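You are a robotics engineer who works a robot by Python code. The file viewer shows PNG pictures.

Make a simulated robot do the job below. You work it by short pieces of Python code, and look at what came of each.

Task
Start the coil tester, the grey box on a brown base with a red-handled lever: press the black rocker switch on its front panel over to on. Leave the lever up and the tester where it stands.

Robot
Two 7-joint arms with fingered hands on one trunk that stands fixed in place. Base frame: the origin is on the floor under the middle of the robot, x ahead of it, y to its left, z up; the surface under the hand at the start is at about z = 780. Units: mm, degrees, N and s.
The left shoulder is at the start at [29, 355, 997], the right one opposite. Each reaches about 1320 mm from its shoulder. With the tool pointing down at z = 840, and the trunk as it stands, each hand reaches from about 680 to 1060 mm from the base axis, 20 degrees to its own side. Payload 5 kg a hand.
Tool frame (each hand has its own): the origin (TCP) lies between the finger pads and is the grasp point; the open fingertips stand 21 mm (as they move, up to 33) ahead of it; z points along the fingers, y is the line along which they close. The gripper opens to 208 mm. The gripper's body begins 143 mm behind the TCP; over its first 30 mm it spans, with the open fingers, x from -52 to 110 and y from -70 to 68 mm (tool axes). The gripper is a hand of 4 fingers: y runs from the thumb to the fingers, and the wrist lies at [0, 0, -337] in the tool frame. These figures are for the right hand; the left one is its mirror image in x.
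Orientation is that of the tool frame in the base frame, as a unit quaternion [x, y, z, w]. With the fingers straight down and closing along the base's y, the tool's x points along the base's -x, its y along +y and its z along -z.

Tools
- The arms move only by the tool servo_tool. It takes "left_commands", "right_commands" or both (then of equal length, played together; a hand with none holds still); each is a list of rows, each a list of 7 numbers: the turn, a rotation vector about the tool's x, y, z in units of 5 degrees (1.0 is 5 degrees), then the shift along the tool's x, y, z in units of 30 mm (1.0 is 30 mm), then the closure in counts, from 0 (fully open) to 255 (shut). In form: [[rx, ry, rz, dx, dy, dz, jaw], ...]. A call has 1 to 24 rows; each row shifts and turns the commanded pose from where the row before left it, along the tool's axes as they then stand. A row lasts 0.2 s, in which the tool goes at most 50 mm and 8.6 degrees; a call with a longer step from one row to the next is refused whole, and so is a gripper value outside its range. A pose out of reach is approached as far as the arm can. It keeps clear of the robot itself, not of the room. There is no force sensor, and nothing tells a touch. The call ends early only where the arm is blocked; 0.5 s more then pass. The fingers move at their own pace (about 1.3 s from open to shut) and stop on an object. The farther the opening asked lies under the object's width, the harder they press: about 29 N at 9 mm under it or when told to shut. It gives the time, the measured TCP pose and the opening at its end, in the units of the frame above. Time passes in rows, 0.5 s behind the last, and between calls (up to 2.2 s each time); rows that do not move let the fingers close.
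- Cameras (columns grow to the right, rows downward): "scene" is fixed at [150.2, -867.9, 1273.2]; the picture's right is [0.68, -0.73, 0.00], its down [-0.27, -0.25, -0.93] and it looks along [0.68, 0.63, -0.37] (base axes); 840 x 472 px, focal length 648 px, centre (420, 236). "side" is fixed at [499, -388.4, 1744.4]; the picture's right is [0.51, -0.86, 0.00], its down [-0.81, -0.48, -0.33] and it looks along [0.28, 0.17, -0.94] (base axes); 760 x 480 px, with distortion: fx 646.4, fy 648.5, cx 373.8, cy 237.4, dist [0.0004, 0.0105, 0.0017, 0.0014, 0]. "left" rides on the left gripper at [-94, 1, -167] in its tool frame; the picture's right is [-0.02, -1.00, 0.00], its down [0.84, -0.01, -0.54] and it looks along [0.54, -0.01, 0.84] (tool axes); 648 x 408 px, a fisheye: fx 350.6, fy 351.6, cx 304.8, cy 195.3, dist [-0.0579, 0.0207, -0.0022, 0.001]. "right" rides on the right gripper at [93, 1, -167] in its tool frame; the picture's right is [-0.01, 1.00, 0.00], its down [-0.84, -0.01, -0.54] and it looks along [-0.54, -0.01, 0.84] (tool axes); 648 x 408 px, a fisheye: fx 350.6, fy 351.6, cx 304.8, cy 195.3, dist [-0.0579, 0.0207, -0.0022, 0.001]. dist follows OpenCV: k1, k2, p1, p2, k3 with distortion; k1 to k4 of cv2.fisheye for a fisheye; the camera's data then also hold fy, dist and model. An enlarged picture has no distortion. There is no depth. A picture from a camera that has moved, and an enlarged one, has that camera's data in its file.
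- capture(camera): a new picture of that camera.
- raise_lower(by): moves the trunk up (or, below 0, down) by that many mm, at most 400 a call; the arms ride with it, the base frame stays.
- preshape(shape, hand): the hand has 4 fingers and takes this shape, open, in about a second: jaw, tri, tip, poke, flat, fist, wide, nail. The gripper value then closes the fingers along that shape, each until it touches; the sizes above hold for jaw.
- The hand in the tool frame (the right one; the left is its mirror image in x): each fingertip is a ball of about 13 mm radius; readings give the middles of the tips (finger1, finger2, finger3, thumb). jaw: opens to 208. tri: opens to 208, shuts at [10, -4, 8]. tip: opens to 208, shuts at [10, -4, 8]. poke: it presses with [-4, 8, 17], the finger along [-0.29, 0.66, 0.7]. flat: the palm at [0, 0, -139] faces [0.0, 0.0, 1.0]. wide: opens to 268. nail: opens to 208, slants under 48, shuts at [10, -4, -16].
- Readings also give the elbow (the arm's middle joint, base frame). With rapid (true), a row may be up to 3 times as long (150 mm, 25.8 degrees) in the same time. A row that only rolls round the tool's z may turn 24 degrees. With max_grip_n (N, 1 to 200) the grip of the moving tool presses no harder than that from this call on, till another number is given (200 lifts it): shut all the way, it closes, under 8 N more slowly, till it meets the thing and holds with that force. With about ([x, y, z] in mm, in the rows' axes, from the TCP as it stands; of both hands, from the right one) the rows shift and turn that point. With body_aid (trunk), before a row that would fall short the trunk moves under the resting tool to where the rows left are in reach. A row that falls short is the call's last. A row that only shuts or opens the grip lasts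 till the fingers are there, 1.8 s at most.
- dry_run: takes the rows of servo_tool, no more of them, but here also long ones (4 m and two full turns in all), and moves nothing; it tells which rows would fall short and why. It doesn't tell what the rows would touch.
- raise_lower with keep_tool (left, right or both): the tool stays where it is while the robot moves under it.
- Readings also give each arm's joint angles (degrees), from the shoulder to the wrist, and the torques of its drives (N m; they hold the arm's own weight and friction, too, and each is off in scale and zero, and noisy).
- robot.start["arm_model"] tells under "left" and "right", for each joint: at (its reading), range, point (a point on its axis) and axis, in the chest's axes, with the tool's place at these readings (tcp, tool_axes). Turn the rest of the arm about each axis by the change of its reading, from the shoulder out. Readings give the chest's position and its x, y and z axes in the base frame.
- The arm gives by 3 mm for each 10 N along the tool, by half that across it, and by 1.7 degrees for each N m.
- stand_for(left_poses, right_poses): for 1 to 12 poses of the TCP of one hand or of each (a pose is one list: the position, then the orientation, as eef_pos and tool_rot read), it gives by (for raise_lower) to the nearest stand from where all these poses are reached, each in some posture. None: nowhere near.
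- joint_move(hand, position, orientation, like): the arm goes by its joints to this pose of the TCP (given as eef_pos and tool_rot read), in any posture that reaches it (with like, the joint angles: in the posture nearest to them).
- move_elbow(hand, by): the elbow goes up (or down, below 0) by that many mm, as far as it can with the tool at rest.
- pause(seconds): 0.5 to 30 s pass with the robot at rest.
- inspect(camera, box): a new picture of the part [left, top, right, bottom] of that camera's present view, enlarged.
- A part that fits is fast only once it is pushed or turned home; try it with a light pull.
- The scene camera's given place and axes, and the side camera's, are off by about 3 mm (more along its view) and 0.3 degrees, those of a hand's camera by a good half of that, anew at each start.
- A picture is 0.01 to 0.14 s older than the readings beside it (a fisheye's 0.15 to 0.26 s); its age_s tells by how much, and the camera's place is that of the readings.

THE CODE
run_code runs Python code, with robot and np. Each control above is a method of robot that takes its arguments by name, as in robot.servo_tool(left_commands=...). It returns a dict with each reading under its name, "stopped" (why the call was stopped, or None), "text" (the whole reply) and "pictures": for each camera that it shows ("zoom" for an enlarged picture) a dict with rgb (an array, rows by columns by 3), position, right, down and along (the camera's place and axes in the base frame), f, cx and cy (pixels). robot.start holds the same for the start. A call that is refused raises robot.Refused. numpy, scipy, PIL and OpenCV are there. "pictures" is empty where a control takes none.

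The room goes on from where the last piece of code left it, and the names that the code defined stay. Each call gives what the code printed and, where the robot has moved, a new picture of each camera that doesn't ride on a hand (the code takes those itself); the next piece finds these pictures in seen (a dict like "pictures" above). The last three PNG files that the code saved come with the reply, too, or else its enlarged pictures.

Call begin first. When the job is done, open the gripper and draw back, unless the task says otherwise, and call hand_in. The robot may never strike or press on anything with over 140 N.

Request:
begin()

```text
The code runs in /workdir/runs/start0.
time_s: 0.0
left_eef_pos: [673.8, -18.7, 966.4]
left_tool_rot: [0.22, 0.975, 0.0, 0.0]
left_gripper_width: 207.8
left_shape: jaw
left_fingertips: [[-29.0, 116.7, 8.3], [29.4, 117.0, 7.7], [28.4, -117.4, 8.4], [-28.7, -116.9, 8.2]]
left_joint angles: [106.1, 8.3, -73.2, 78.5, -79.3, 110.8, -41.2]
left_joint torques: [66.04, 9.29, 24.13, -8.35, -0.15, 1.18, 0.93]
left_elbow: [522.6, 392.7, 1131.0]
right_eef_pos: [580.4, -660.1, 973.6]
right_tool_rot: [0.22, 0.975, 0.0, 0.001]
right_gripper_width: 207.8
right_shape: jaw
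right_fingertips: [[29.0, 116.4, 9.1], [-28.5, 116.0, 9.2], [-28.8, -115.8, 10.0], [29.6, -116.8, 8.1]]
right_joint angles: [-5.1, 145.7, -4.2, 97.2, -34.7, 74.4, 116.2]
right_joint torques: [30.75, 26.77, 12.29, -21.69, 0.41, -0.19, -0.25]
right_elbow: [118.7, -647.2, 1409.9]
trunk travel left (down, up): [-375.0, 246.0]
chest position: [9.1, 0.1, 998.0]
chest axes: [[0.9994, 0.0, -0.036], [0.0, 1.0, 0.0], [0.036, 0.0, 0.9994]]
at 0 s; pictures: scene, side
```

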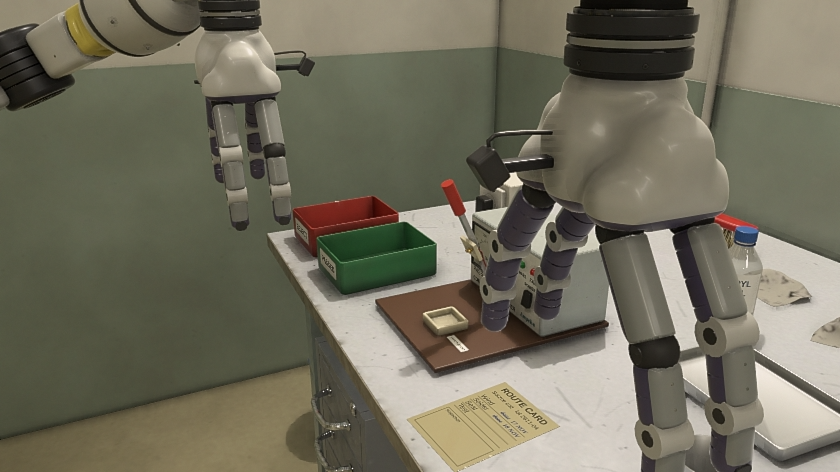

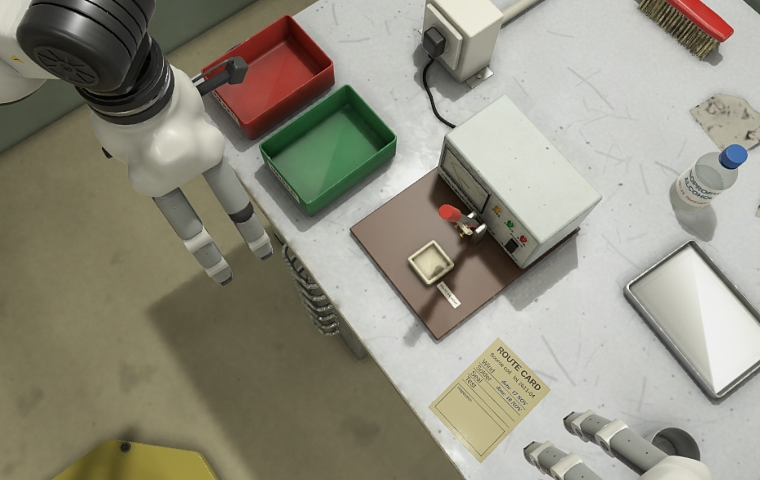

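```python
from PIL import Image
import json
print({k:(v if k not in('pictures','arm_model','text') else '...') for k,v in robot.start.items()})
print(robot.start['arm_model'])
r=robot.inspect(camera='side',box=[430,170,570,290]); z1=r['pictures']['zoom']
Image.fromarray(z1['rgb']).save('z1.png')
print({k:v for k,v in z1.items() if k!='rgb'})
r=robot.inspect(camera='scene',box=[430,200,620,350]); z2=r['pictures']['zoom']
Image.fromarray(z2['rgb']).save('z2.png')
print({k:v for k,v in z2.items() if k!='rgb'})
r=robot.capture(camera='right'); c=r['pictures']['right']
Image.fromarray(c['rgb']).save('r.png')
print({k:v for k,v in c.items() if k!='rgb'})
```

```text
{'stopped': None, 'text': '...', 'time_s': 0.0, 'left_eef_pos': [673.8, -18.7, 966.4], 'left_tool_rot': [0.22, 0.975, 0.0, 0.0], 'left_gripper_width': 207.8, 'left_shape': 'jaw', 'left_fingertips': [[-29.0, 116.7, 8.3], [29.4, 117.0, 7.7], [28.4, -117.4, 8.4], [-28.7, -116.9, 8.2]], 'left_joint angles': [106.1, 8.3, -73.2, 78.5, -79.3, 110.8, -41.2], 'left_joint torques': [66.04, 9.29, 24.13, -8.35, -0.15, 1.18, 0.93], 'left_elbow': [522.6, 392.7, 1131.0], 'right_eef_pos': [580.4, -660.1, 973.6], 'right_tool_rot': [0.22, 0.975, 0.0, 0.001], 'right_gripper_width': 207.8, 'right_shape': 'jaw', 'right_fingertips': [[29.0, 116.4, 9.1], [-28.5, 116.0, 9.2], [-28.8, -115.8, 10.0], [29.6, -116.8, 8.1]], 'right_joint angles': [-5.1, 145.7, -4.2, 97.2, -34.7, 74.4, 116.2], 'right_joint torques': [30.75, 26.77, 12.29, -21.69, 0.41, -0.19, -0.25], 'right_elbow': [118.7, -647.2, 1409.9], 'trunk travel left (down, up)': [-375.0, 246.0], 'chest position': [9.1, 0.1, 998.0], 'chest axes': [[0.9994, 0.0, -0.036], [0.0, 1.0, 0.0], [0.036, 0.0, 0.9994]], 'pictures': '...', 'arm_model': '...'}
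{'left': {'at': [106.14, 8.3, -73.23, 78.49, -79.33, 110.81, -41.25], 'range': [[-66.0, 170.0], [-23.0, 147.0], [-147.0, 147.0], [2.0, 144.0], [-164.0, 164.0], [-115.0, 115.0], [-172.0, 172.0]], 'point': [[20.0, 268.6, 0.0], [20.0, 355.3, 0.0], [165.4, 377.3, 42.1], [506.4, 393.6, 151.9], [576.9, 270.5, 214.4], [654.0, -17.3, 330.8], [656.0, -17.3, 275.9]], 'axis': [[0.0, -1.0, 0.0], [-0.2779, 0.0, 0.9606], [-0.9506, -0.1443, -0.275], [0.3061, -0.2855, -0.9082], [-0.2411, 0.8996, -0.3641], [0.9617, 0.2718, 0.0348], [-0.0361, -0.0001, 0.9993]], 'slides': [False, False, False, False, False, False, False], 'tcp': [666.2, -17.3, -6.1], 'tool_axes': [[-0.9022, 0.4301, -0.0326], [0.4298, 0.9028, 0.0157], [0.0361, 0.0001, -0.9993]]}, 'right': {'at': [-5.12, 145.7, -4.21, 97.24, -34.74, 74.43, 116.16], 'range': [[-66.0, 170.0], [-23.0, 147.0], [-147.0, 147.0], [2.0, 144.0], [-164.0, 164.0], [-115.0, 115.0], [-172.0, 172.0]], 'point': [[20.0, -268.6, 0.0], [20.0, -355.4, 0.0], [31.3, -441.5, 125.8], [94.4, -644.8, 414.4], [248.1, -664.2, 409.1], [559.2, -660.8, 334.6], [561.2, -660.8, 279.7]], 'axis': [[0.0, -1.0, 0.0], [-0.996, 0.0, 0.0892], [0.0737, -0.5636, 0.8228], [0.1233, 0.8238, 0.5532], [0.9725, 0.0108, -0.2328], [-0.0114, 0.9999, -0.0011], [0.0368, -0.0007, -0.9993]], 'slides': [False, False, False, False, False, False, False], 'tcp': [571.6, -661.0, -2.3], 'tool_axes': [[-0.9019, 0.4306, -0.0335], [0.4303, 0.9026, 0.0152], [0.0368, -0.0007, -0.9993]]}}
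{'position': array([ 499. , -388.4, 1744.4]), 'right': array([ 0.5059, -0.8626,  0.    ]), 'down': array([-0.8148, -0.4779, -0.3282]), 'along': array([ 0.2831,  0.1661, -0.9446]), 'f': 2587.8, 'cx': -124.9, 'cy': 269.3, 'age_s': 0.056}
{'position': array([ 150.2, -867.9, 1273.2]), 'right': array([ 0.6801, -0.7332,  0.    ]), 'down': array([-0.2733, -0.2535, -0.9279]), 'along': array([ 0.6803,  0.631 , -0.3728]), 'f': 2040.3, 'cx': 89.6, 'cy': 113.3, 'age_s': 0.054}
{'position': array([ 496.7, -619.2, 1141.1]), 'right': array([4.433e-01, 8.964e-01, 4.000e-04]), 'down': array([ 0.755 , -0.3736,  0.5387]), 'along': array([ 0.4831, -0.2385, -0.8425]), 'f': 350.6, 'cx': 304.8, 'cy': 195.3, 'fy': 351.6, 'dist': array([-0.0579,  0.0207, -0.0022,  0.001 ]), 'model': 'fisheye', 'age_s': 0.217}
at 0 s; pictures: z1.png, z2.png, r.png
```

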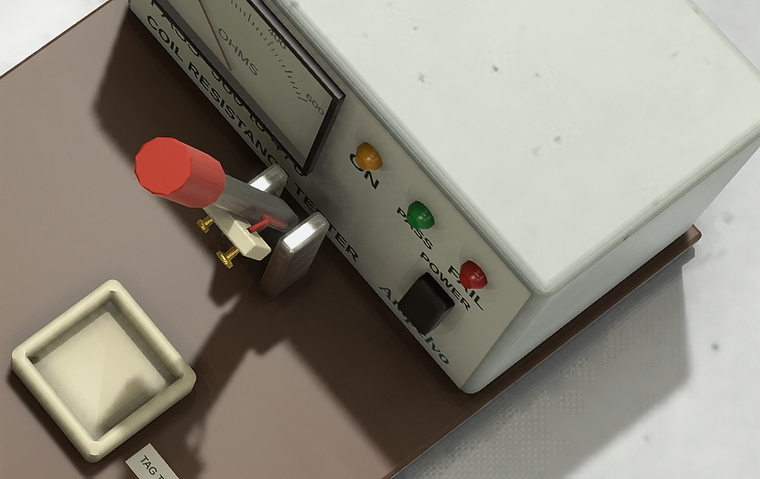

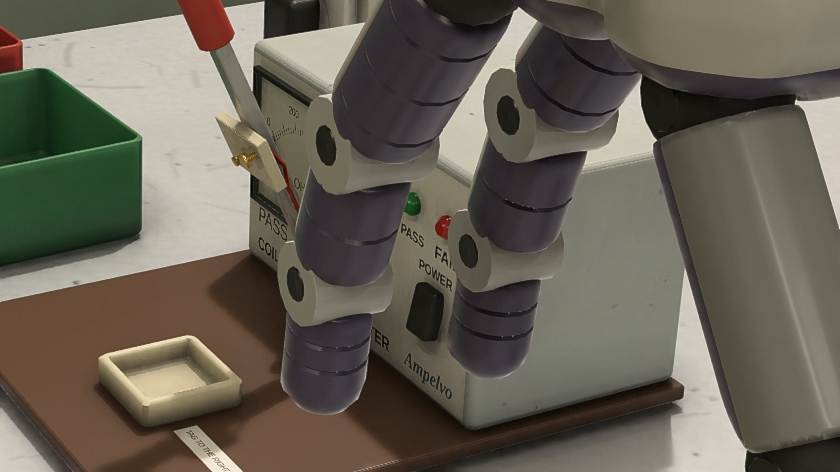

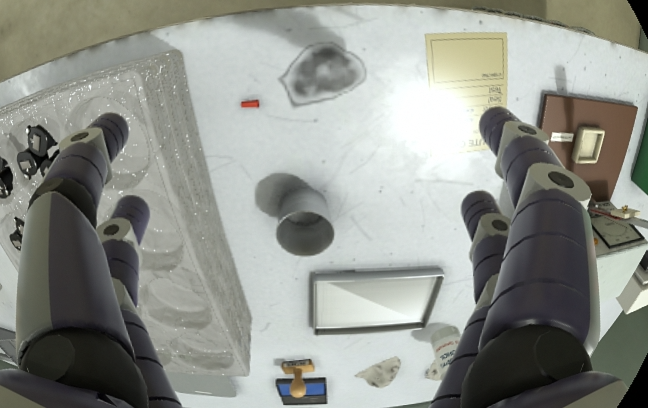

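```python
def ray(p,u,v):
    d=p['right']*(u-p['cx'])/p['f']+p['down']*(v-p['cy'])/p['f']+p['along']
    return np.array(p['position'],float),d/np.linalg.norm(d)
def tri(*rays):
    A=np.zeros((3,3));b=np.zeros(3)
    for o,d in rays:
        M=np.eye(3)-np.outer(d,d);A+=M;b+=M@o
    x=np.linalg.solve(A,b)
    return x,[np.linalg.norm(np.cross(x-o,d)) for o,d in rays]
np.set_printoptions(precision=2,suppress=True)
for n,a,b in [('rocker',(427,303),(425,312)),('green',(420,214),(412,204)),('red',(472,274),(445,227)),('corner bottom',(470,394),(467,430)),('base corner',(698,230),(682,383)),('nest',(100,460),(142,410))]:
    print(n,tri(ray(z1,*a),ray(z2,*b)))
r=robot.inspect(camera='side',box=[490,225,535,270]); z3=r['pictures']['zoom']
Image.fromarray(z3['rgb']).save('z3.png')
r=robot.inspect(camera='scene',box=[505,275,550,320]); z4=r['pictures']['zoom']
Image.fromarray(z4['rgb']).save('z4.png')
r=robot.capture(camera='left'); c=r['pictures']['left']
Image.fromarray(c['rgb']).save('l.png')
```

```text
rocker (array([ 863.03, -413.  ,  840.44]), [np.float64(2.2420001866459893), np.float64(2.242000186645939)])
green (array([ 873.71, -395.08,  885.47]), [np.float64(2.4589217270128896), np.float64(2.458921727012672)])
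red (array([ 862.43, -420.73,  885.93]), [np.float64(2.2631779150279283), np.float64(2.263177915028118)])
corner bottom (array([ 856.57, -444.28,  794.01]), [np.float64(1.641436077956865), np.float64(1.6414360779570618)])
base corner (array([ 963.61, -493.11,  792.3 ]), [np.float64(3.0539282397949834), np.float64(3.053928239794809)])
nest (array([ 759.09, -334.56,  802.84]), [np.float64(0.7555279068507939), np.float64(0.7555279068505439)])
at 0 s; pictures: z3.png, z4.png, l.png
```

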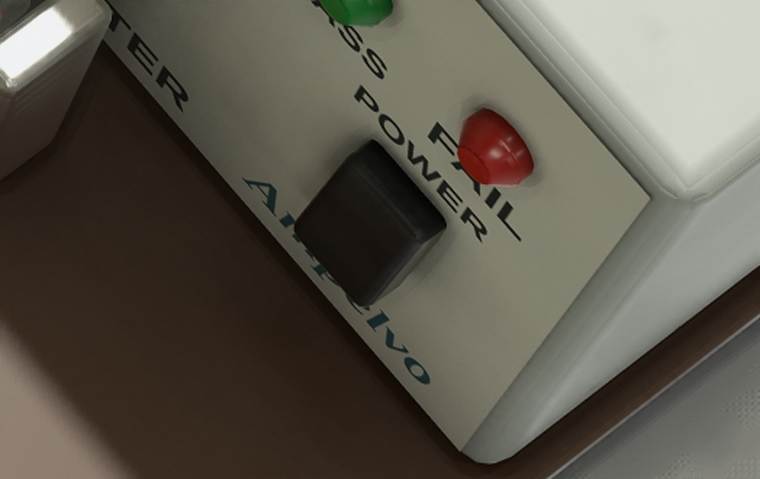

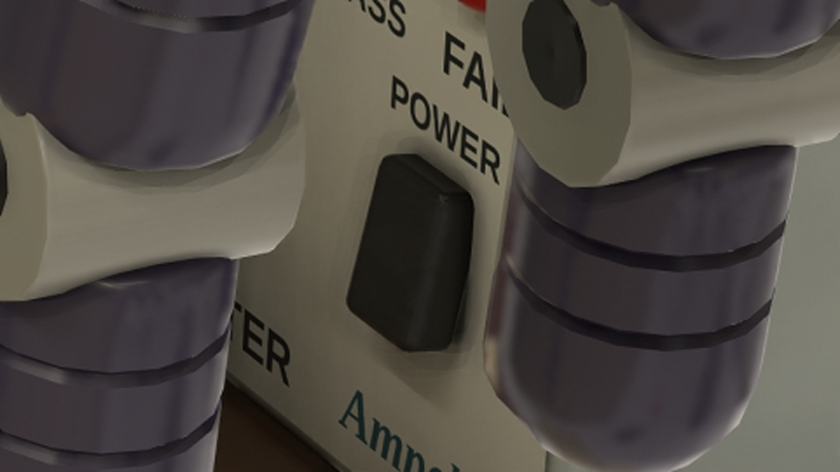

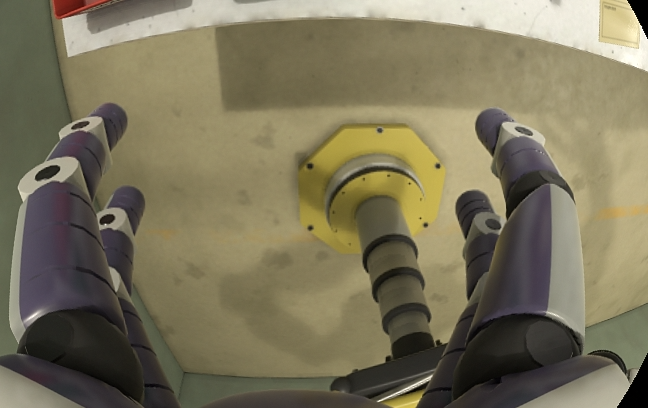

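```python
for n,a,b in [('TL',(373,141),(386,157)),('TR',(432,236),(440,198)),('BR',(365,305),(415,351)),('BL',(295,230),(347,303)),('TRback',(446,225),(472,200))]:
    print(n,tri(ray(z3,*a),ray(z4,*b)))
S=robot.start['pictures']
print('handle',tri(ray(S['side'],445,211),ray(S['scene'],448,183)))
print('box top far L',tri(ray(S['side'],445,135),ray(S['scene'],473,213)))
print('plate near',tri(ray(S['side'],437,339),ray(S['scene'],436,370)))
print('plate left',tri(ray(S['side'],350,230),ray(S['scene'],376,299)))
r=robot.preshape(shape='poke',hand='right')
print(r['text'])
r=robot.capture(camera='right'); c=r['pictures']['right']
Image.fromarray(c['rgb']).save('r.png')
```

```text
TL (array([ 868.09, -406.46,  851.43]), [np.float64(0.7844510533035606), np.float64(0.7844510533036337)])
TR (array([ 859.85, -419.97,  852.69]), [np.float64(1.471616401652829), np.float64(1.4716164016526985)])
BR (array([ 856.38, -418.26,  829.69]), [np.float64(2.9169994493680873), np.float64(2.916999449367915)])
BL (array([ 860.63, -404.58,  830.61]), [np.float64(2.4869445491514557), np.float64(2.4869445491515365)])
TRback (array([ 863.46, -421.68,  851.39]), [np.float64(2.4348379525025026), np.float64(2.4348379525024826)])
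handle (array([ 794.27, -318.86, 1010.62]), [np.float64(2.7076019525758466), np.float64(2.7076019525757493)])
box top far L (array([ 936.36, -253.37,  913.56]), [np.float64(2.3622952400877884), np.float64(2.362295240087858)])
plate near (array([ 697.86, -384.3 ,  787.93]), [np.float64(3.3634020428089864), np.float64(3.3634020428089726)])
plate left (array([ 778.58, -184.64,  792.29]), [np.float64(3.197172021030998), np.float64(3.1971720210310806)])
time_s: 1.6
left_eef_pos: [673.8, -18.7, 966.4]
left_tool_rot: [0.22, 0.975, 0.0, 0.0]
left_gripper_width: 207.8
left_shape: jaw
left_fingertips: [[-29.0, 116.7, 8.3], [29.4, 117.0, 7.7], [28.4, -117.4, 8.4], [-28.7, -116.9, 8.2]]
left_joint angles: [106.1, 8.3, -73.2, 78.5, -79.3, 110.8, -41.2]
left_joint torques: [66.3, 8.48, 25.56, -8.44, -0.14, 0.97, 0.92]
left_elbow: [522.6, 392.7, 1131.0]
right_eef_pos: [580.4, -660.2, 973.8]
right_tool_rot: [0.22, 0.975, 0.0, 0.001]
right_gripper_width: 0.3
right_shape: poke
right_fingertips: [[28.8, 13.9, -50.1], [-29.1, 15.2, -48.9], [-28.8, -14.2, -49.5], [2.5, 5.7, 9.0]]
right_joint angles: [-5.1, 145.7, -4.2, 97.3, -34.8, 74.4, 116.2]
right_joint torques: [29.68, 26.38, 12.48, -20.62, 0.42, -0.11, -0.1]
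right_elbow: [118.7, -647.2, 1409.9]
trunk travel left (down, up): [-375.0, 246.0]
chest position: [9.1, 0.1, 998.0]
chest axes: [[0.9994, 0.0, -0.036], [0.0, 1.0, 0.0], [0.036, 0.0, 0.9994]]
at 2 s; pictures: scene, side, r.png
```

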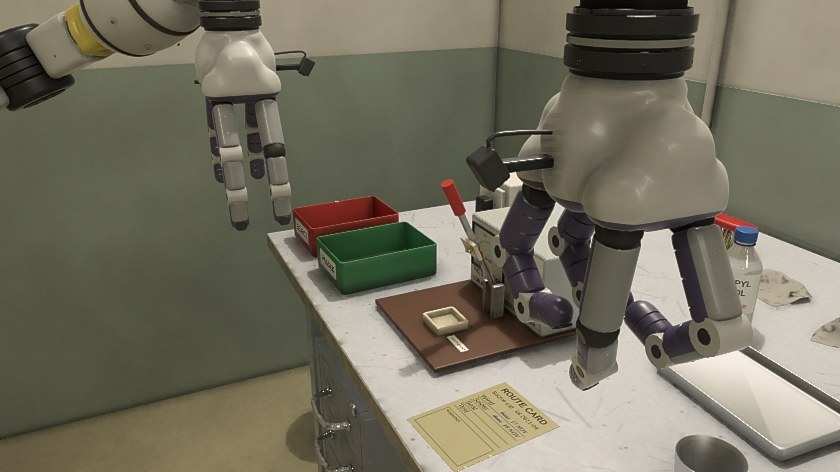

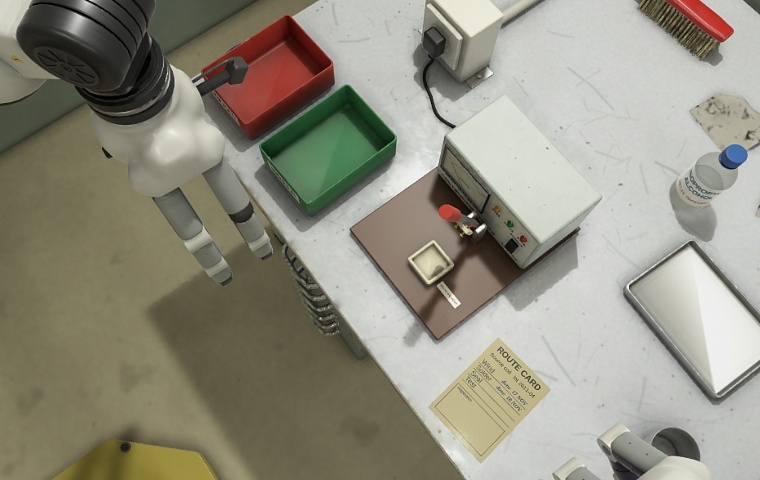

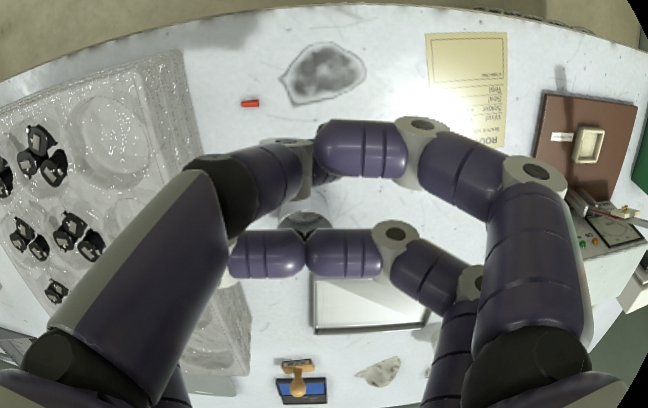

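```python
r=robot.inspect(camera='scene',box=[420,170,560,340]); z5=r['pictures']['zoom']
Image.fromarray(z5['rgb']).save('z5.png')
r=robot.inspect(camera='scene',box=[460,150,780,410]); z6=r['pictures']['zoom']
Image.fromarray(z6['rgb']).save('z6.png')
print(r['text'])
r=robot.inspect(camera='side',box=[425,190,515,260]); z7=r['pictures']['zoom']
Image.fromarray(z7['rgb']).save('z7.png')
```

```text
1.82 times; it has an f, cx and cy of its own
at 2 s; pictures: z5.png, z6.png, z7.png
```

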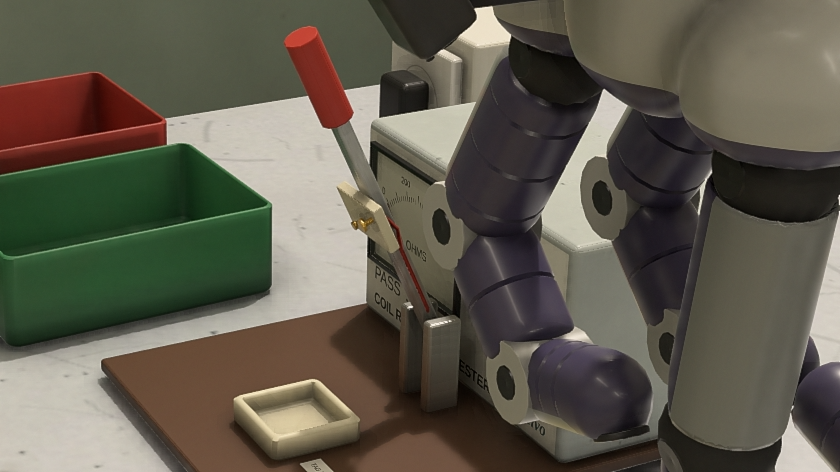

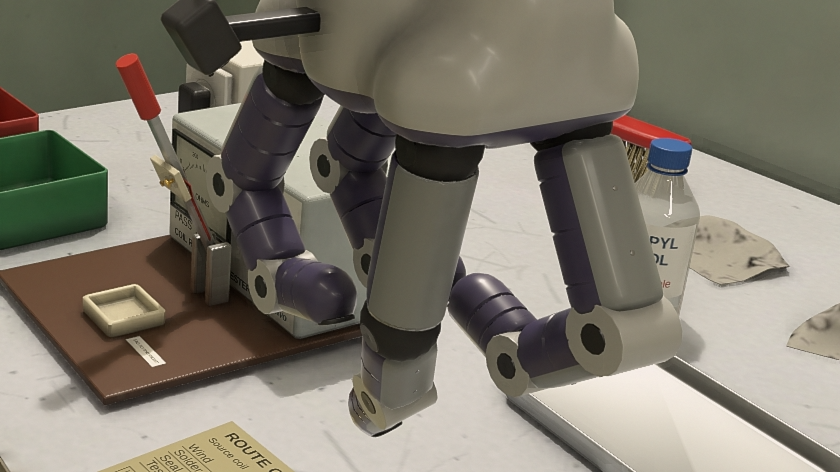

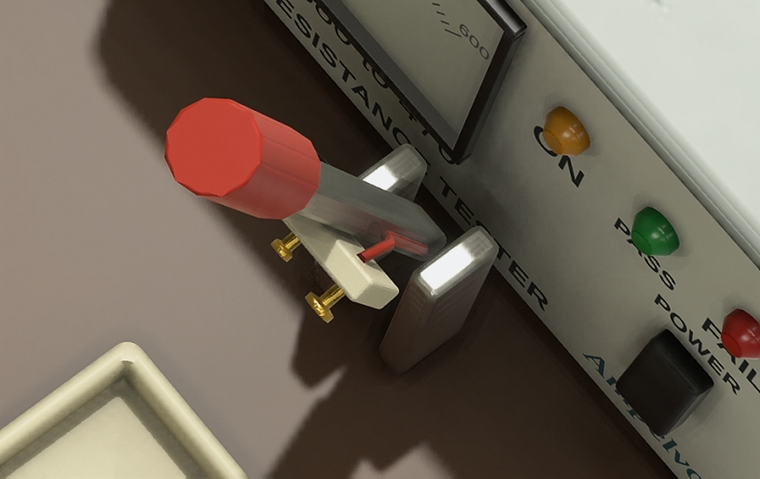

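```python
from scipy.spatial.transform import Rotation as Rot
yaw=np.radians(-25.0)
F=np.array([np.cos(yaw),np.sin(yaw),0]);L=np.array([-np.sin(yaw),np.cos(yaw),0]);Z=np.array([0,0,1.])
B=np.stack([F,L,Z],1)
P0=np.array([861.,-412,841])
loc=lambda p:B.T@(np.array(p)-P0)
for n,a,b in [('handle top',(213,147),(301,36)),('post R top',(456,261),(440,320)),('post R bot front',(400,373),(428,412)),('pin R',(319,306),(363,226)),('plate R',(380,305),(392,250)),('postL top',(392,170),(412,304))]:
    x,e=tri(ray(z7,*a),ray(z5,*b));print(n,loc(x),round(e[0],1))
for n,p in [('corner',[856.57,-444.28,794]),('topL',[936.36,-253.37,913.56]),('red',[862.43,-420.73,885.93]),('nest',[759.09,-334.56,802.84]),('pn',[697.86,-384.3,787.93]),('pl',[778.58,-184.64,792.29]),('pb',[963.61,-493.11,792.3])]: print(n,loc(p))
def toolR(psi,p,roll=0):
    psi,p=np.radians([psi,p])
    z=np.cos(p)*(np.cos(psi)*F+np.sin(psi)*L)-np.sin(p)*Z
    y=np.sin(psi)*F-np.cos(psi)*L
    R=np.stack([np.cross(y,z),y,z],1)
    return R@Rot.from_euler('z',roll,degrees=True).as_matrix()
def seg(a,b,r,n=8): return [(np.array(a)+(np.array(b)-np.array(a))*t,r) for t in np.linspace(0,1,n)]
H=[]
for sx,sy in [(1,1),(-1,1),(-1,-1)]:
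    H+=seg((29*sx,60*sy,-140),(29*sx,90*sy,-72),20)+seg((29*sx,90*sy,-72),(29*sx,50*sy,-50),19)+seg((29*sx,50*sy,-50),(29*sx,14*sy,-50),15)
H+=seg((29,-60,-140),(29,-72,-55),20)+seg((29,-72,-55),(13,-20,-17),18)
for x in(-30,30):
    for y in(-45,0,45): H+=seg((x,y,-160),(x,y,-220),30,3)
H+=seg((0,0,-220),(0,0,-340),50)+seg((60,0,-175),(100,0,-172),25,3)
HP=np.array([h[0] for h in H]);HR=np.array([h[1] for h in H])
def dbox(P,lo,hi):
    return np.linalg.norm(np.maximum(0,np.maximum(np.array(lo)-P,P-np.array(hi))),axis=1)
def dseg(P,a,b):
    a=np.array(a,float);b=np.array(b,float);t=np.clip((P-a)@(b-a)/((b-a)@(b-a)),0,1)
    return np.linalg.norm(P-a-t[:,None]*(b-a),axis=1)
tipT=np.array([2.5,5.7,9.0])
def clear(R,tip):
    P=(B.T@R@(HP-tipT).T).T+np.array(tip)
    return dict(box=(dbox(P,(5,-35,-50),(125,180,76))-HR).min(),plate=(dbox(P,(-165,-45,-70),(130,180,-49))-HR).min(),table=(P[:,2]+61-HR).min(),
      post=(dbox(P,(-32,38,-50),(-5,75,12))-HR).min(),lever=(dseg(P,(-20,56,0),(-101,56,170))-12-HR).min(),cp=(dbox(P,(-85,30,60),(-50,82,100))-HR).min(),nest=(dbox(P,(-130,25,-50),(-70,85,-36))-HR).min())
for psi in(25,35,45,55):
  for p in(20,30,40):
    for roll in (0,):
      R=toolR(psi,p,roll)
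      print(psi,p,roll,{k:int(v) for k,v in clear(R,(-10,0,-8)).items()},B.T@R@np.array([-.29,.66,.7]))
```

```text
handle top [-100.63   55.34  170.15] 1.9
post R top [-20.08  46.69   4.57] 1.9
post R bot front [-27.84  42.71 -47.82] 2.7
pin R [-70.87  41.62  69.51] 2.3
plate R [-55.91  37.7   55.2 ] 2.4
postL top [-20.65  72.34   3.3 ] 0.6
corner [  9.63 -31.13 -47.  ]
topL [  1.26 175.62  72.56]
red [ 4.99 -7.31 44.93]
nest [-125.09   27.12  -38.16]
pn [-159.56  -43.84  -53.07]
pl [-170.78  171.23  -48.71]
pb [127.27 -30.15 -48.7 ]
25 20 0 {'box': 26, 'plate': 12, 'table': 24, 'post': 5, 'lever': 8, 'cp': 1, 'nest': 0} [ 0.79 -0.36 -0.51]
25 30 0 {'box': 18, 'plate': 24, 'table': 36, 'post': 3, 'lever': 0, 'cp': -11, 'nest': 11} [ 0.7 -0.4 -0.6]
25 40 0 {'box': 8, 'plate': 35, 'table': 47, 'post': 0, 'lever': -9, 'cp': -20, 'nest': 22} [ 0.6  -0.45 -0.67]
35 20 0 {'box': 20, 'plate': 12, 'table': 24, 'post': 12, 'lever': 17, 'cp': 4, 'nest': 4} [ 0.84 -0.22 -0.51]
35 30 0 {'box': 11, 'plate': 24, 'table': 36, 'post': 9, 'lever': 10, 'cp': -6, 'nest': 15} [ 0.76 -0.28 -0.6 ]
35 40 0 {'box': 2, 'plate': 35, 'table': 47, 'post': 6, 'lever': 1, 'cp': -17, 'nest': 26} [ 0.67 -0.34 -0.67]
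45 20 0 {'box': 14, 'plate': 12, 'table': 24, 'post': 18, 'lever': 24, 'cp': 8, 'nest': 13} [ 0.86 -0.07 -0.51]
45 30 0 {'box': 6, 'plate': 24, 'table': 36, 'post': 15, 'lever': 19, 'cp': -2, 'nest': 24} [ 0.79 -0.14 -0.6 ]
45 40 0 {'box': -2, 'plate': 35, 'table': 47, 'post': 12, 'lever': 12, 'cp': -12, 'nest': 33} [ 0.71 -0.22 -0.67]
55 20 0 {'box': 9, 'plate': 12, 'table': 24, 'post': 23, 'lever': 30, 'cp': 18, 'nest': 29} [ 0.86  0.08 -0.51]
55 30 0 {'box': 2, 'plate': 24, 'table': 36, 'post': 20, 'lever': 26, 'cp': 7, 'nest': 37} [ 0.81 -0.   -0.6 ]
55 40 0 {'box': -6, 'plate': 35, 'table': 47, 'post': 17, 'lever': 21, 'cp': -4, 'nest': 43} [ 0.74 -0.09 -0.67]
at 2 s; pictures: none, as the robot has not moved
```

```python
last=robot.pause(seconds=0.5)
def pose(r,h='right'): return np.array(r[h+'_eef_pos'],float),Rot.from_quat(r[h+'_tool_rot']).as_matrix()
def rows_to(p0,R0,p1,R1,step=30,ang=6,jaw=0,n=None):
    rv=Rot.from_matrix(R0.T@R1).as_rotvec(degrees=True)
    if n is None: n=max(1,int(np.ceil(max(np.linalg.norm(p1-p0)/step,np.linalg.norm(rv)/ang))))
    rows=[];R=R0.copy()
    for i in range(n):
        d=R.T@(p1-p0)/n
        rows.append([*(rv/n/5),*(d/30),jaw]);R=R@Rot.from_rotvec(rv/n,degrees=True).as_matrix()
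    return [[float(x) for x in r] for r in rows]
print(last['right_fingertips'],last['right_gripper_width'])
Rt=toolR(52,22); print(clear(Rt,(-10,0,-8)))
p0,R0=pose(last)
W=lambda l:P0+B@np.array(l,float)
pS=W((-150,-80,110))-Rt@tipT
print(pS,Rot.from_matrix(Rt).as_quat())
pP=W((-10,0,-8))-Rt@tipT
print(robot.stand_for(right_poses=[[*map(float,p),*map(float,Rot.from_matrix(Rt).as_quat())] for p in(pS,pP)])['text'])
roll=[[0,0,-232/12/5,0,0,0,0]]*12
R1=R0@Rot.from_euler('z',-232,degrees=True).as_matrix()
rows=roll+rows_to(p0,R1,pS,Rt,n=10)+rows_to(pS,Rt,pP,Rt,n=2)
print(robot.dry_run(right_commands=rows)['text'])
```

```text
[[29.2, 17.5, -52.8], [-29.2, 17.1, -53.4], [-29.2, -16.8, -53.0], [-0.3, 0.1, 9.9]] 0.3
{'box': np.float64(9.602733730250915), 'plate': np.float64(14.895497592685004), 'table': np.float64(26.895497592685004), 'post': np.float64(21.541699948519067), 'lever': np.float64(28.18554646307782), 'cp': np.float64(13.180638939788388), 'nest': np.float64(26.07479059185112)}
[ 680.39 -420.25  952.05] [ 0.81  0.19  0.54 -0.13]
by: 0.0
every row is in reach
right fingertips at the last pose, as now bent (base frame): [[815.0, -441.0, 881.0], [795.0, -451.0, 827.0], [780.0, -420.0, 827.0], [848.0, -405.0, 831.0]]
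at 2 s; pictures: scene, side
```

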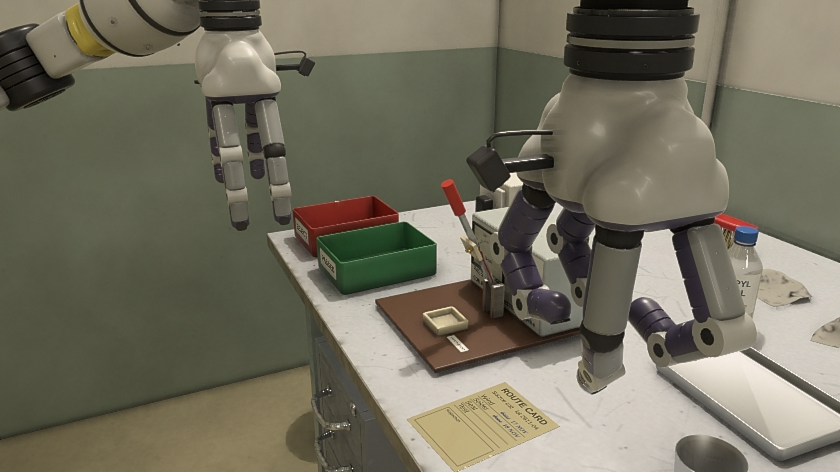

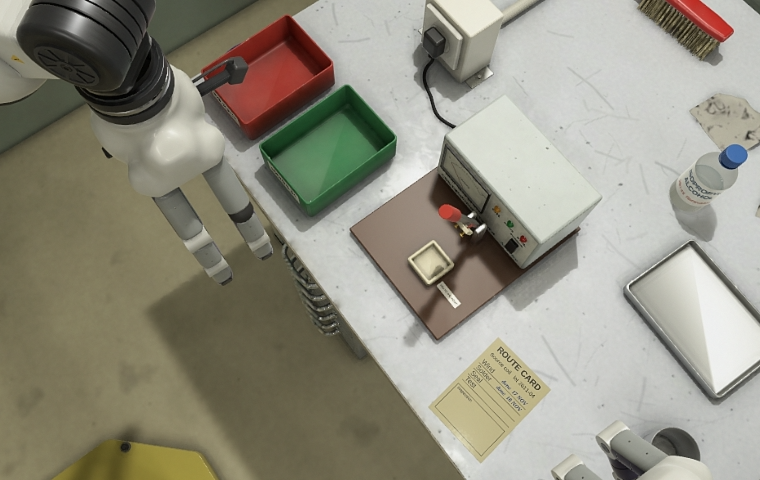

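```python
last=robot.servo_tool(right_commands=roll)
print(last['text'])
```

```text
time_s: 5.0
left_eef_pos: [673.8, -18.5, 966.3]
left_tool_rot: [0.22, 0.975, 0.0, 0.0]
left_gripper_width: 207.8
left_shape: jaw
left_fingertips: [[-29.0, 116.7, 8.3], [29.4, 117.0, 7.7], [28.4, -117.4, 8.4], [-28.7, -116.9, 8.2]]
left_joint angles: [106.1, 8.3, -73.2, 78.5, -79.3, 110.8, -41.2]
left_joint torques: [64.17, 7.6, 25.83, -7.81, 0.02, 1.02, 0.8]
left_elbow: [522.6, 392.7, 1131.0]
right_eef_pos: [580.6, -660.6, 973.6]
right_tool_rot: [0.973, 0.232, 0.001, -0.001]
right_gripper_width: 0.3
right_shape: poke
right_fingertips: [[29.5, 18.2, -52.8], [-28.9, 18.2, -52.7], [-29.2, -18.4, -53.4], [-0.3, 0.1, 9.9]]
right_joint angles: [-16.7, 116.8, 34.2, 97.2, -62.9, 98.8, -95.2]
right_joint torques: [31.75, 35.33, 21.61, -9.24, 0.68, -0.74, -0.03]
right_elbow: [137.7, -799.7, 1221.3]
right joints allow a turn about the tool's z of: [290.0, -80.0]
trunk travel left (down, up): [-375.0, 246.0]
chest position: [9.0, 0.0, 998.4]
chest axes: [[0.9994, 0.0, -0.0358], [0.0, 1.0, 0.0001], [0.0358, -0.0001, 0.9994]]
at 5 s; pictures: scene, side
```

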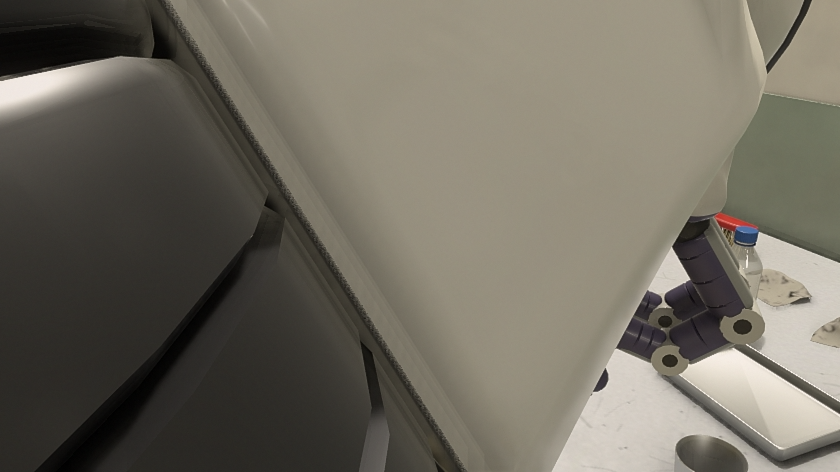

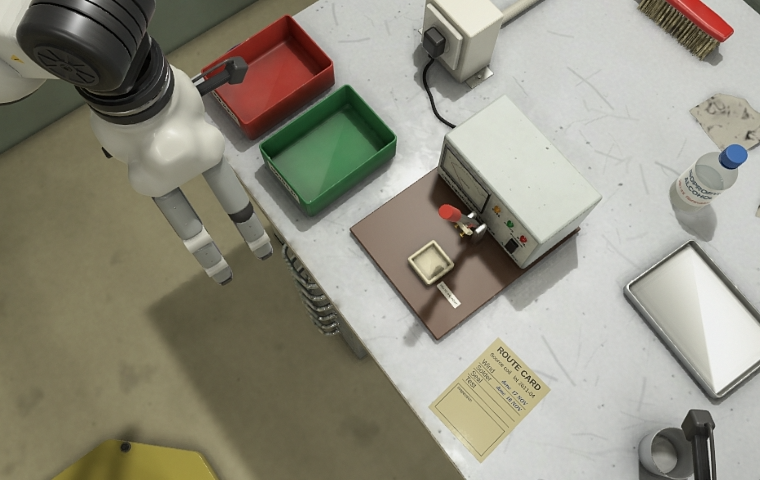

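```python
tipT=np.array([-0.3,0.1,9.9])
p0,R0=pose(last)
pS=W((-150,-80,110))-Rt@tipT
last=robot.servo_tool(right_commands=rows_to(p0,R0,pS,Rt,n=16))
def rep(r):
    p,R=pose(r);t=p+R@np.array(r['right_fingertips'][3])
    print('stopped',r['stopped'],'tip local',loc(t),'rot err',Rot.from_matrix(Rt.T@R).as_rotvec(degrees=True),'tipT',r['right_fingertips'][3]);print(' joints',r['right_joint angles'],'tq',r['right_joint torques'],'elbow',r['right_elbow'])
rep(last)
robot.pause(seconds=0.5)
r=robot.capture(camera='right'); c1=r['pictures']['right']
Image.fromarray(c1['rgb']).save('r.png')
```

```text
stopped None tip local [-149.93  -80.09  109.15] rot err [-0.89 -0.42  0.1 ] tipT [-0.3, 0.1, 9.9]
 joints [-13.2, 86.6, 29.9, 136.1, -110.8, 39.7, -59.4] tq [22.63, 31.22, 22.53, -3.45, -0.97, -4.49, 0.07] elbow [57.6, -867.3, 974.6]
at 9 s; pictures: scene, side, r.png
```

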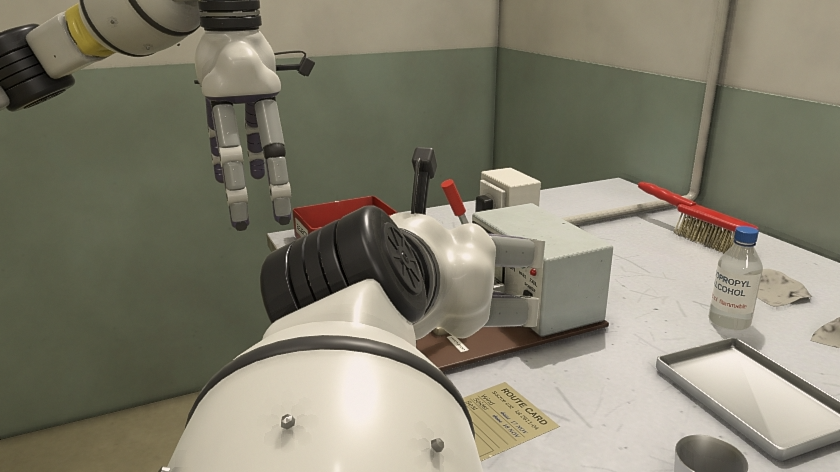

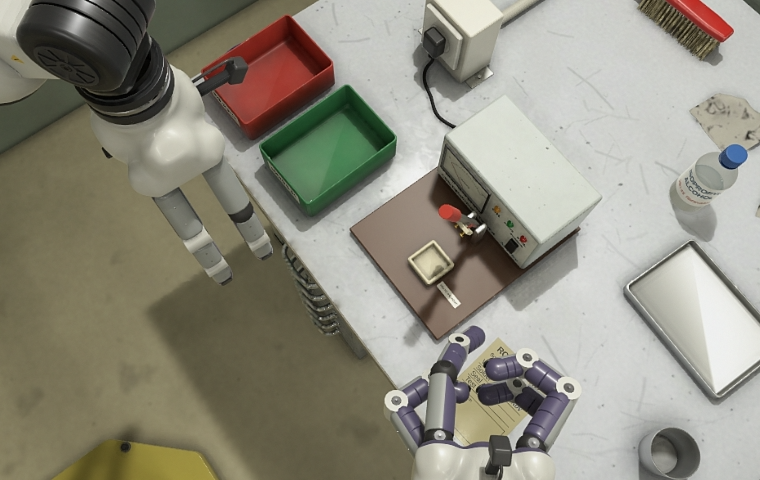

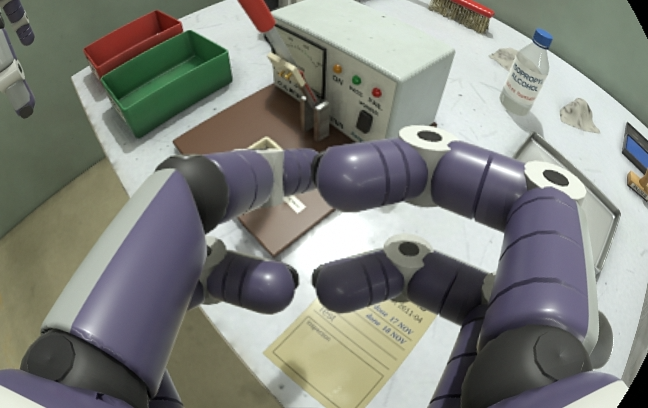

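```python
r=robot.inspect(camera='right',box=[320,55,410,150]); h1=r['pictures']['zoom']
Image.fromarray(h1['rgb']).save('h1.png')
print({k:v for k,v in h1.items() if k!='rgb'})
last=robot.pause(seconds=0.5);rep(last)
r=robot.inspect(camera='side',box=[420,300,540,400]); s1=r['pictures']['zoom']
def proj(p,X):
    d=np.array(X)-p['position'];return np.array([p['cx']+p['f']*(d@p['right'])/(d@p['along']),p['cy']+p['f']*(d@p['down'])/(d@p['along'])]),p['f']/(d@p['along'])
from PIL import ImageDraw
def overlay(p,balls,name):
    im=Image.fromarray(p['rgb']);d=ImageDraw.Draw(im)
    for X,rad in balls:
        (u,v),s=proj(p,X);d.ellipse([u-rad*s,v-rad*s,u+rad*s,v+rad*s],outline=(255,255,0))
    im.save(name)
def tips(r):
    p,R=pose(r);return [(p+R@np.array(t),13) for t in r['right_fingertips']]
overlay(s1,tips(last),'s1.png')
```

```text
{'position': array([ 578.3, -480.1, 1104. ]), 'right': array([ 0.44, -0.9 , -0.01]), 'down': array([-0.74, -0.35, -0.58]), 'along': array([ 0.51,  0.26, -0.82]), 'f': 2069.1, 'cx': -65.8, 'cy': 915.9, 'age_s': 0.217}
stopped None tip local [-149.43  -80.03  109.15] rot err [-0.64 -0.39  0.13] tipT [-0.3, 0.1, 9.9]
 joints [-13.3, 86.4, 29.9, 136.0, -110.5, 39.6, -59.9] tq [22.88, 30.33, 23.0, -1.89, -1.04, -4.53, -0.01] elbow [57.4, -864.6, 973.6]
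at 10 s; pictures: scene, side, h1.png, s1.png
```

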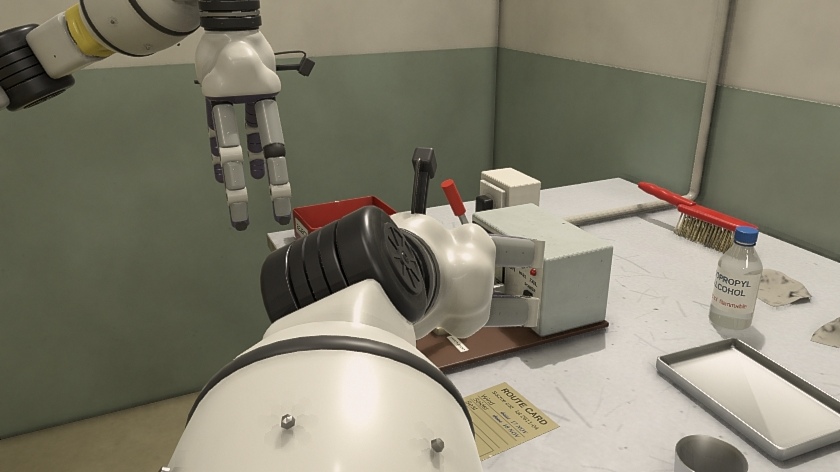

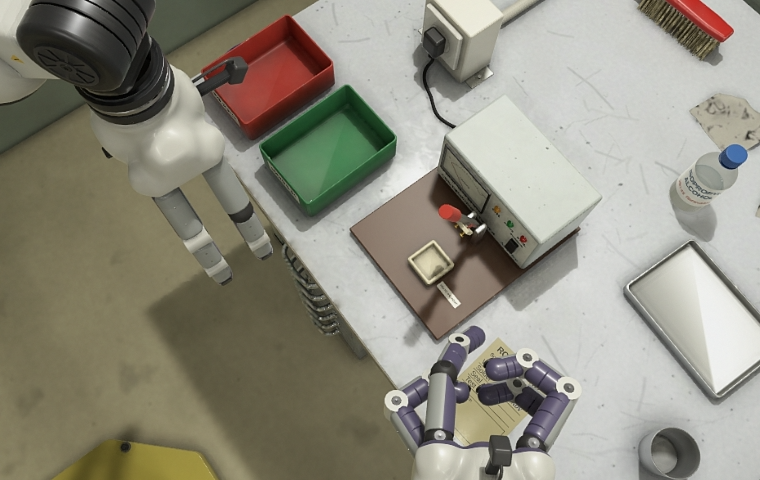

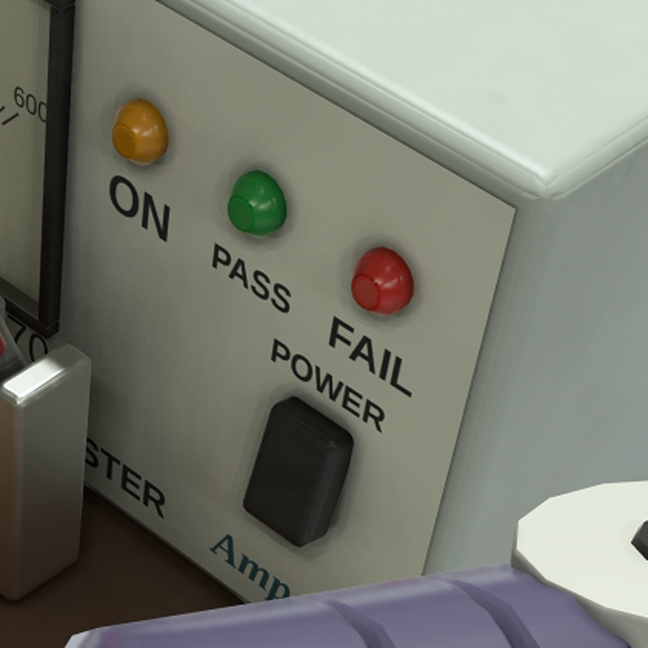

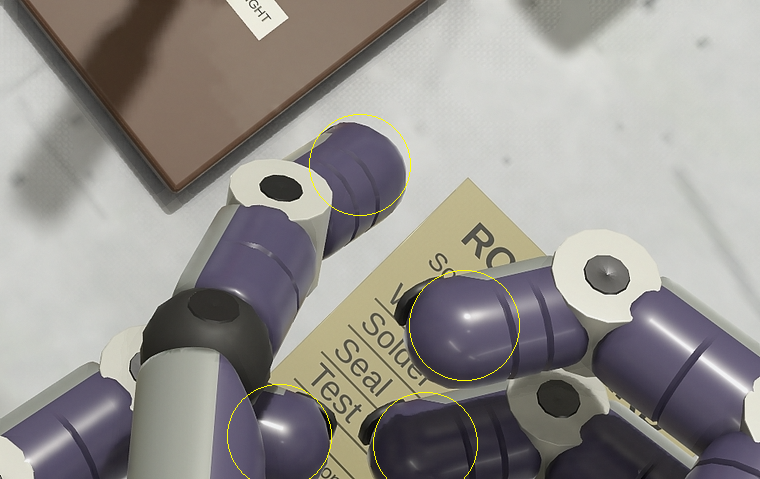

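```python
pts={'TL':((272,408),(355,153),(382,163)),'TR':((330,441),(420,240),(440,198)),'BR':((302,545),(365,305),(412,351)),'BL':((244,508),(295,228),(347,303)),'TRb':((353,432),(446,225),(473,203))}
for n,(a,b,c) in pts.items():
    x,e=tri(ray(h1,*a),ray(z3,*b),ray(z4,*c));x2,e2=tri(ray(h1,*a),ray(z3,*b));print(n,loc(x),np.array(e),loc(x2),np.array(e2))
def go(tipl,R=None,step=15,n=None):
    global last
    R=Rt if R is None else R
    p0,R0=pose(last)
    last=robot.servo_tool(right_commands=rows_to(p0,R0,W(tipl)-R@tipT,R,step=step,n=n))
    rep(last)
go((-110,-10,10))
last=robot.pause(seconds=0.5);rep(last)
r=robot.capture(camera='right'); c1=r['pictures']['right']
Image.fromarray(c1['rgb']).save('r.png')
```

```text
TL [1.94 8.42 9.16] [1.32 1.19 2.45] [0.45 8.58 9.44] [0.15 0.15]
TR [ 1.25 -6.7  11.35] [1.44 1.82 2.92] [-1.47 -6.95 13.44] [0.02 0.02]
BR [ -1.98  -6.94 -11.55] [1.15 2.24 3.24] [-4.6  -7.04 -9.84] [0.41 0.41]
BL [ -3.53   7.24 -11.06] [1.07 1.93 2.99] [ -5.17   7.53 -10.98] [0.4 0.4]
TRb [ 6.42 -6.97 10.05] [1.26 2.21 2.83] [ 3.17 -7.51 13.21] [0.41 0.41]
stopped None tip local [-109.56  -10.16   10.56] rot err [ 0.38  0.27 -0.14] tipT [-0.3, 0.1, 9.9]
 joints [-38.8, 103.3, 34.0, 131.3, -150.3, 22.8, -20.6] tq [29.9, 20.59, 24.55, -1.74, -1.21, -2.16, 0.03] elbow [141.3, -849.0, 1081.0]
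stopped None tip local [-108.19  -10.5    10.96] rot err [ 0.48  0.29 -0.08] tipT [-0.3, 0.1, 9.9]
 joints [-38.5, 103.3, 33.8, 131.3, -150.0, 22.7, -20.9] tq [31.88, 21.78, 23.94, -1.7, -1.0, -2.03, -0.13] elbow [141.3, -849.0, 1081.0]
at 12 s; pictures: scene, side, r.png
```

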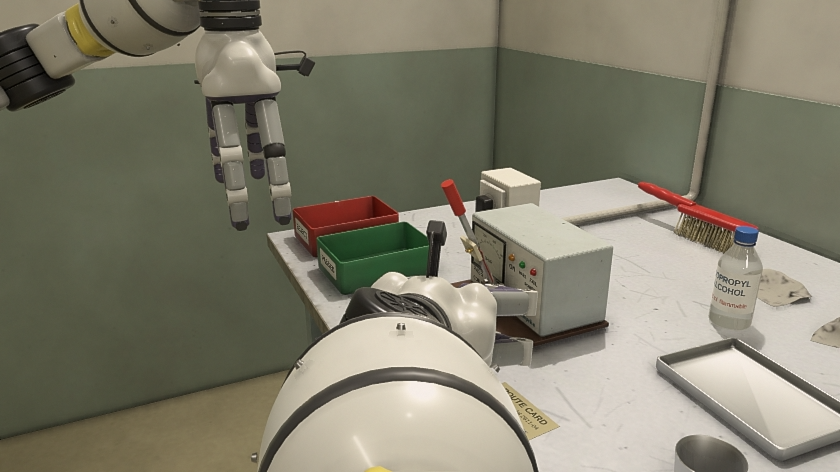

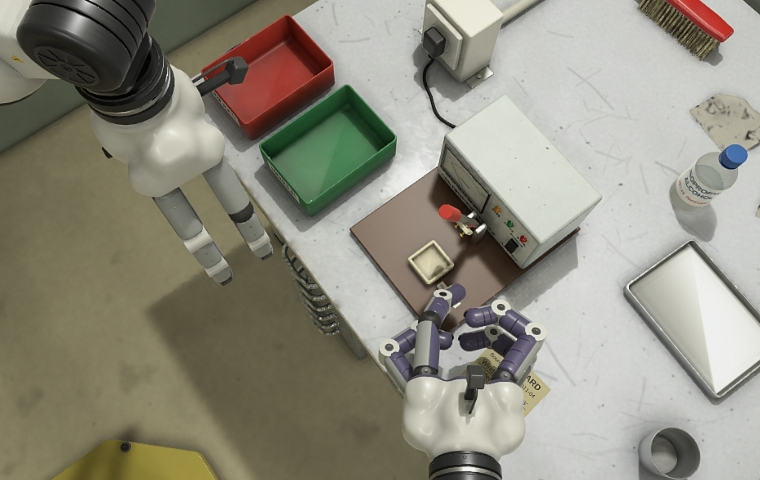

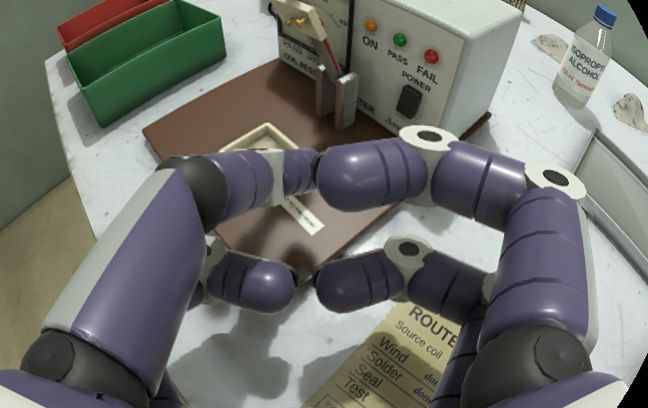

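```python
r=robot.inspect(camera='right',box=[365,35,455,130]); h2=r['pictures']['zoom']
Image.fromarray(h2['rgb']).save('h2.png')
p0,R0=pose(last)
print(robot.dry_run(right_commands=rows_to(p0,R0,W((-5,0,-7))-Rt@tipT,Rt,step=10))['text'])
```

```text
every row is in reach
right fingertips at the last pose, as now bent (base frame): [[821.0, -447.0, 885.0], [802.0, -457.0, 831.0], [786.0, -425.0, 831.0], [855.0, -410.0, 835.0]]
at 12 s; pictures: scene, side, h2.png
```

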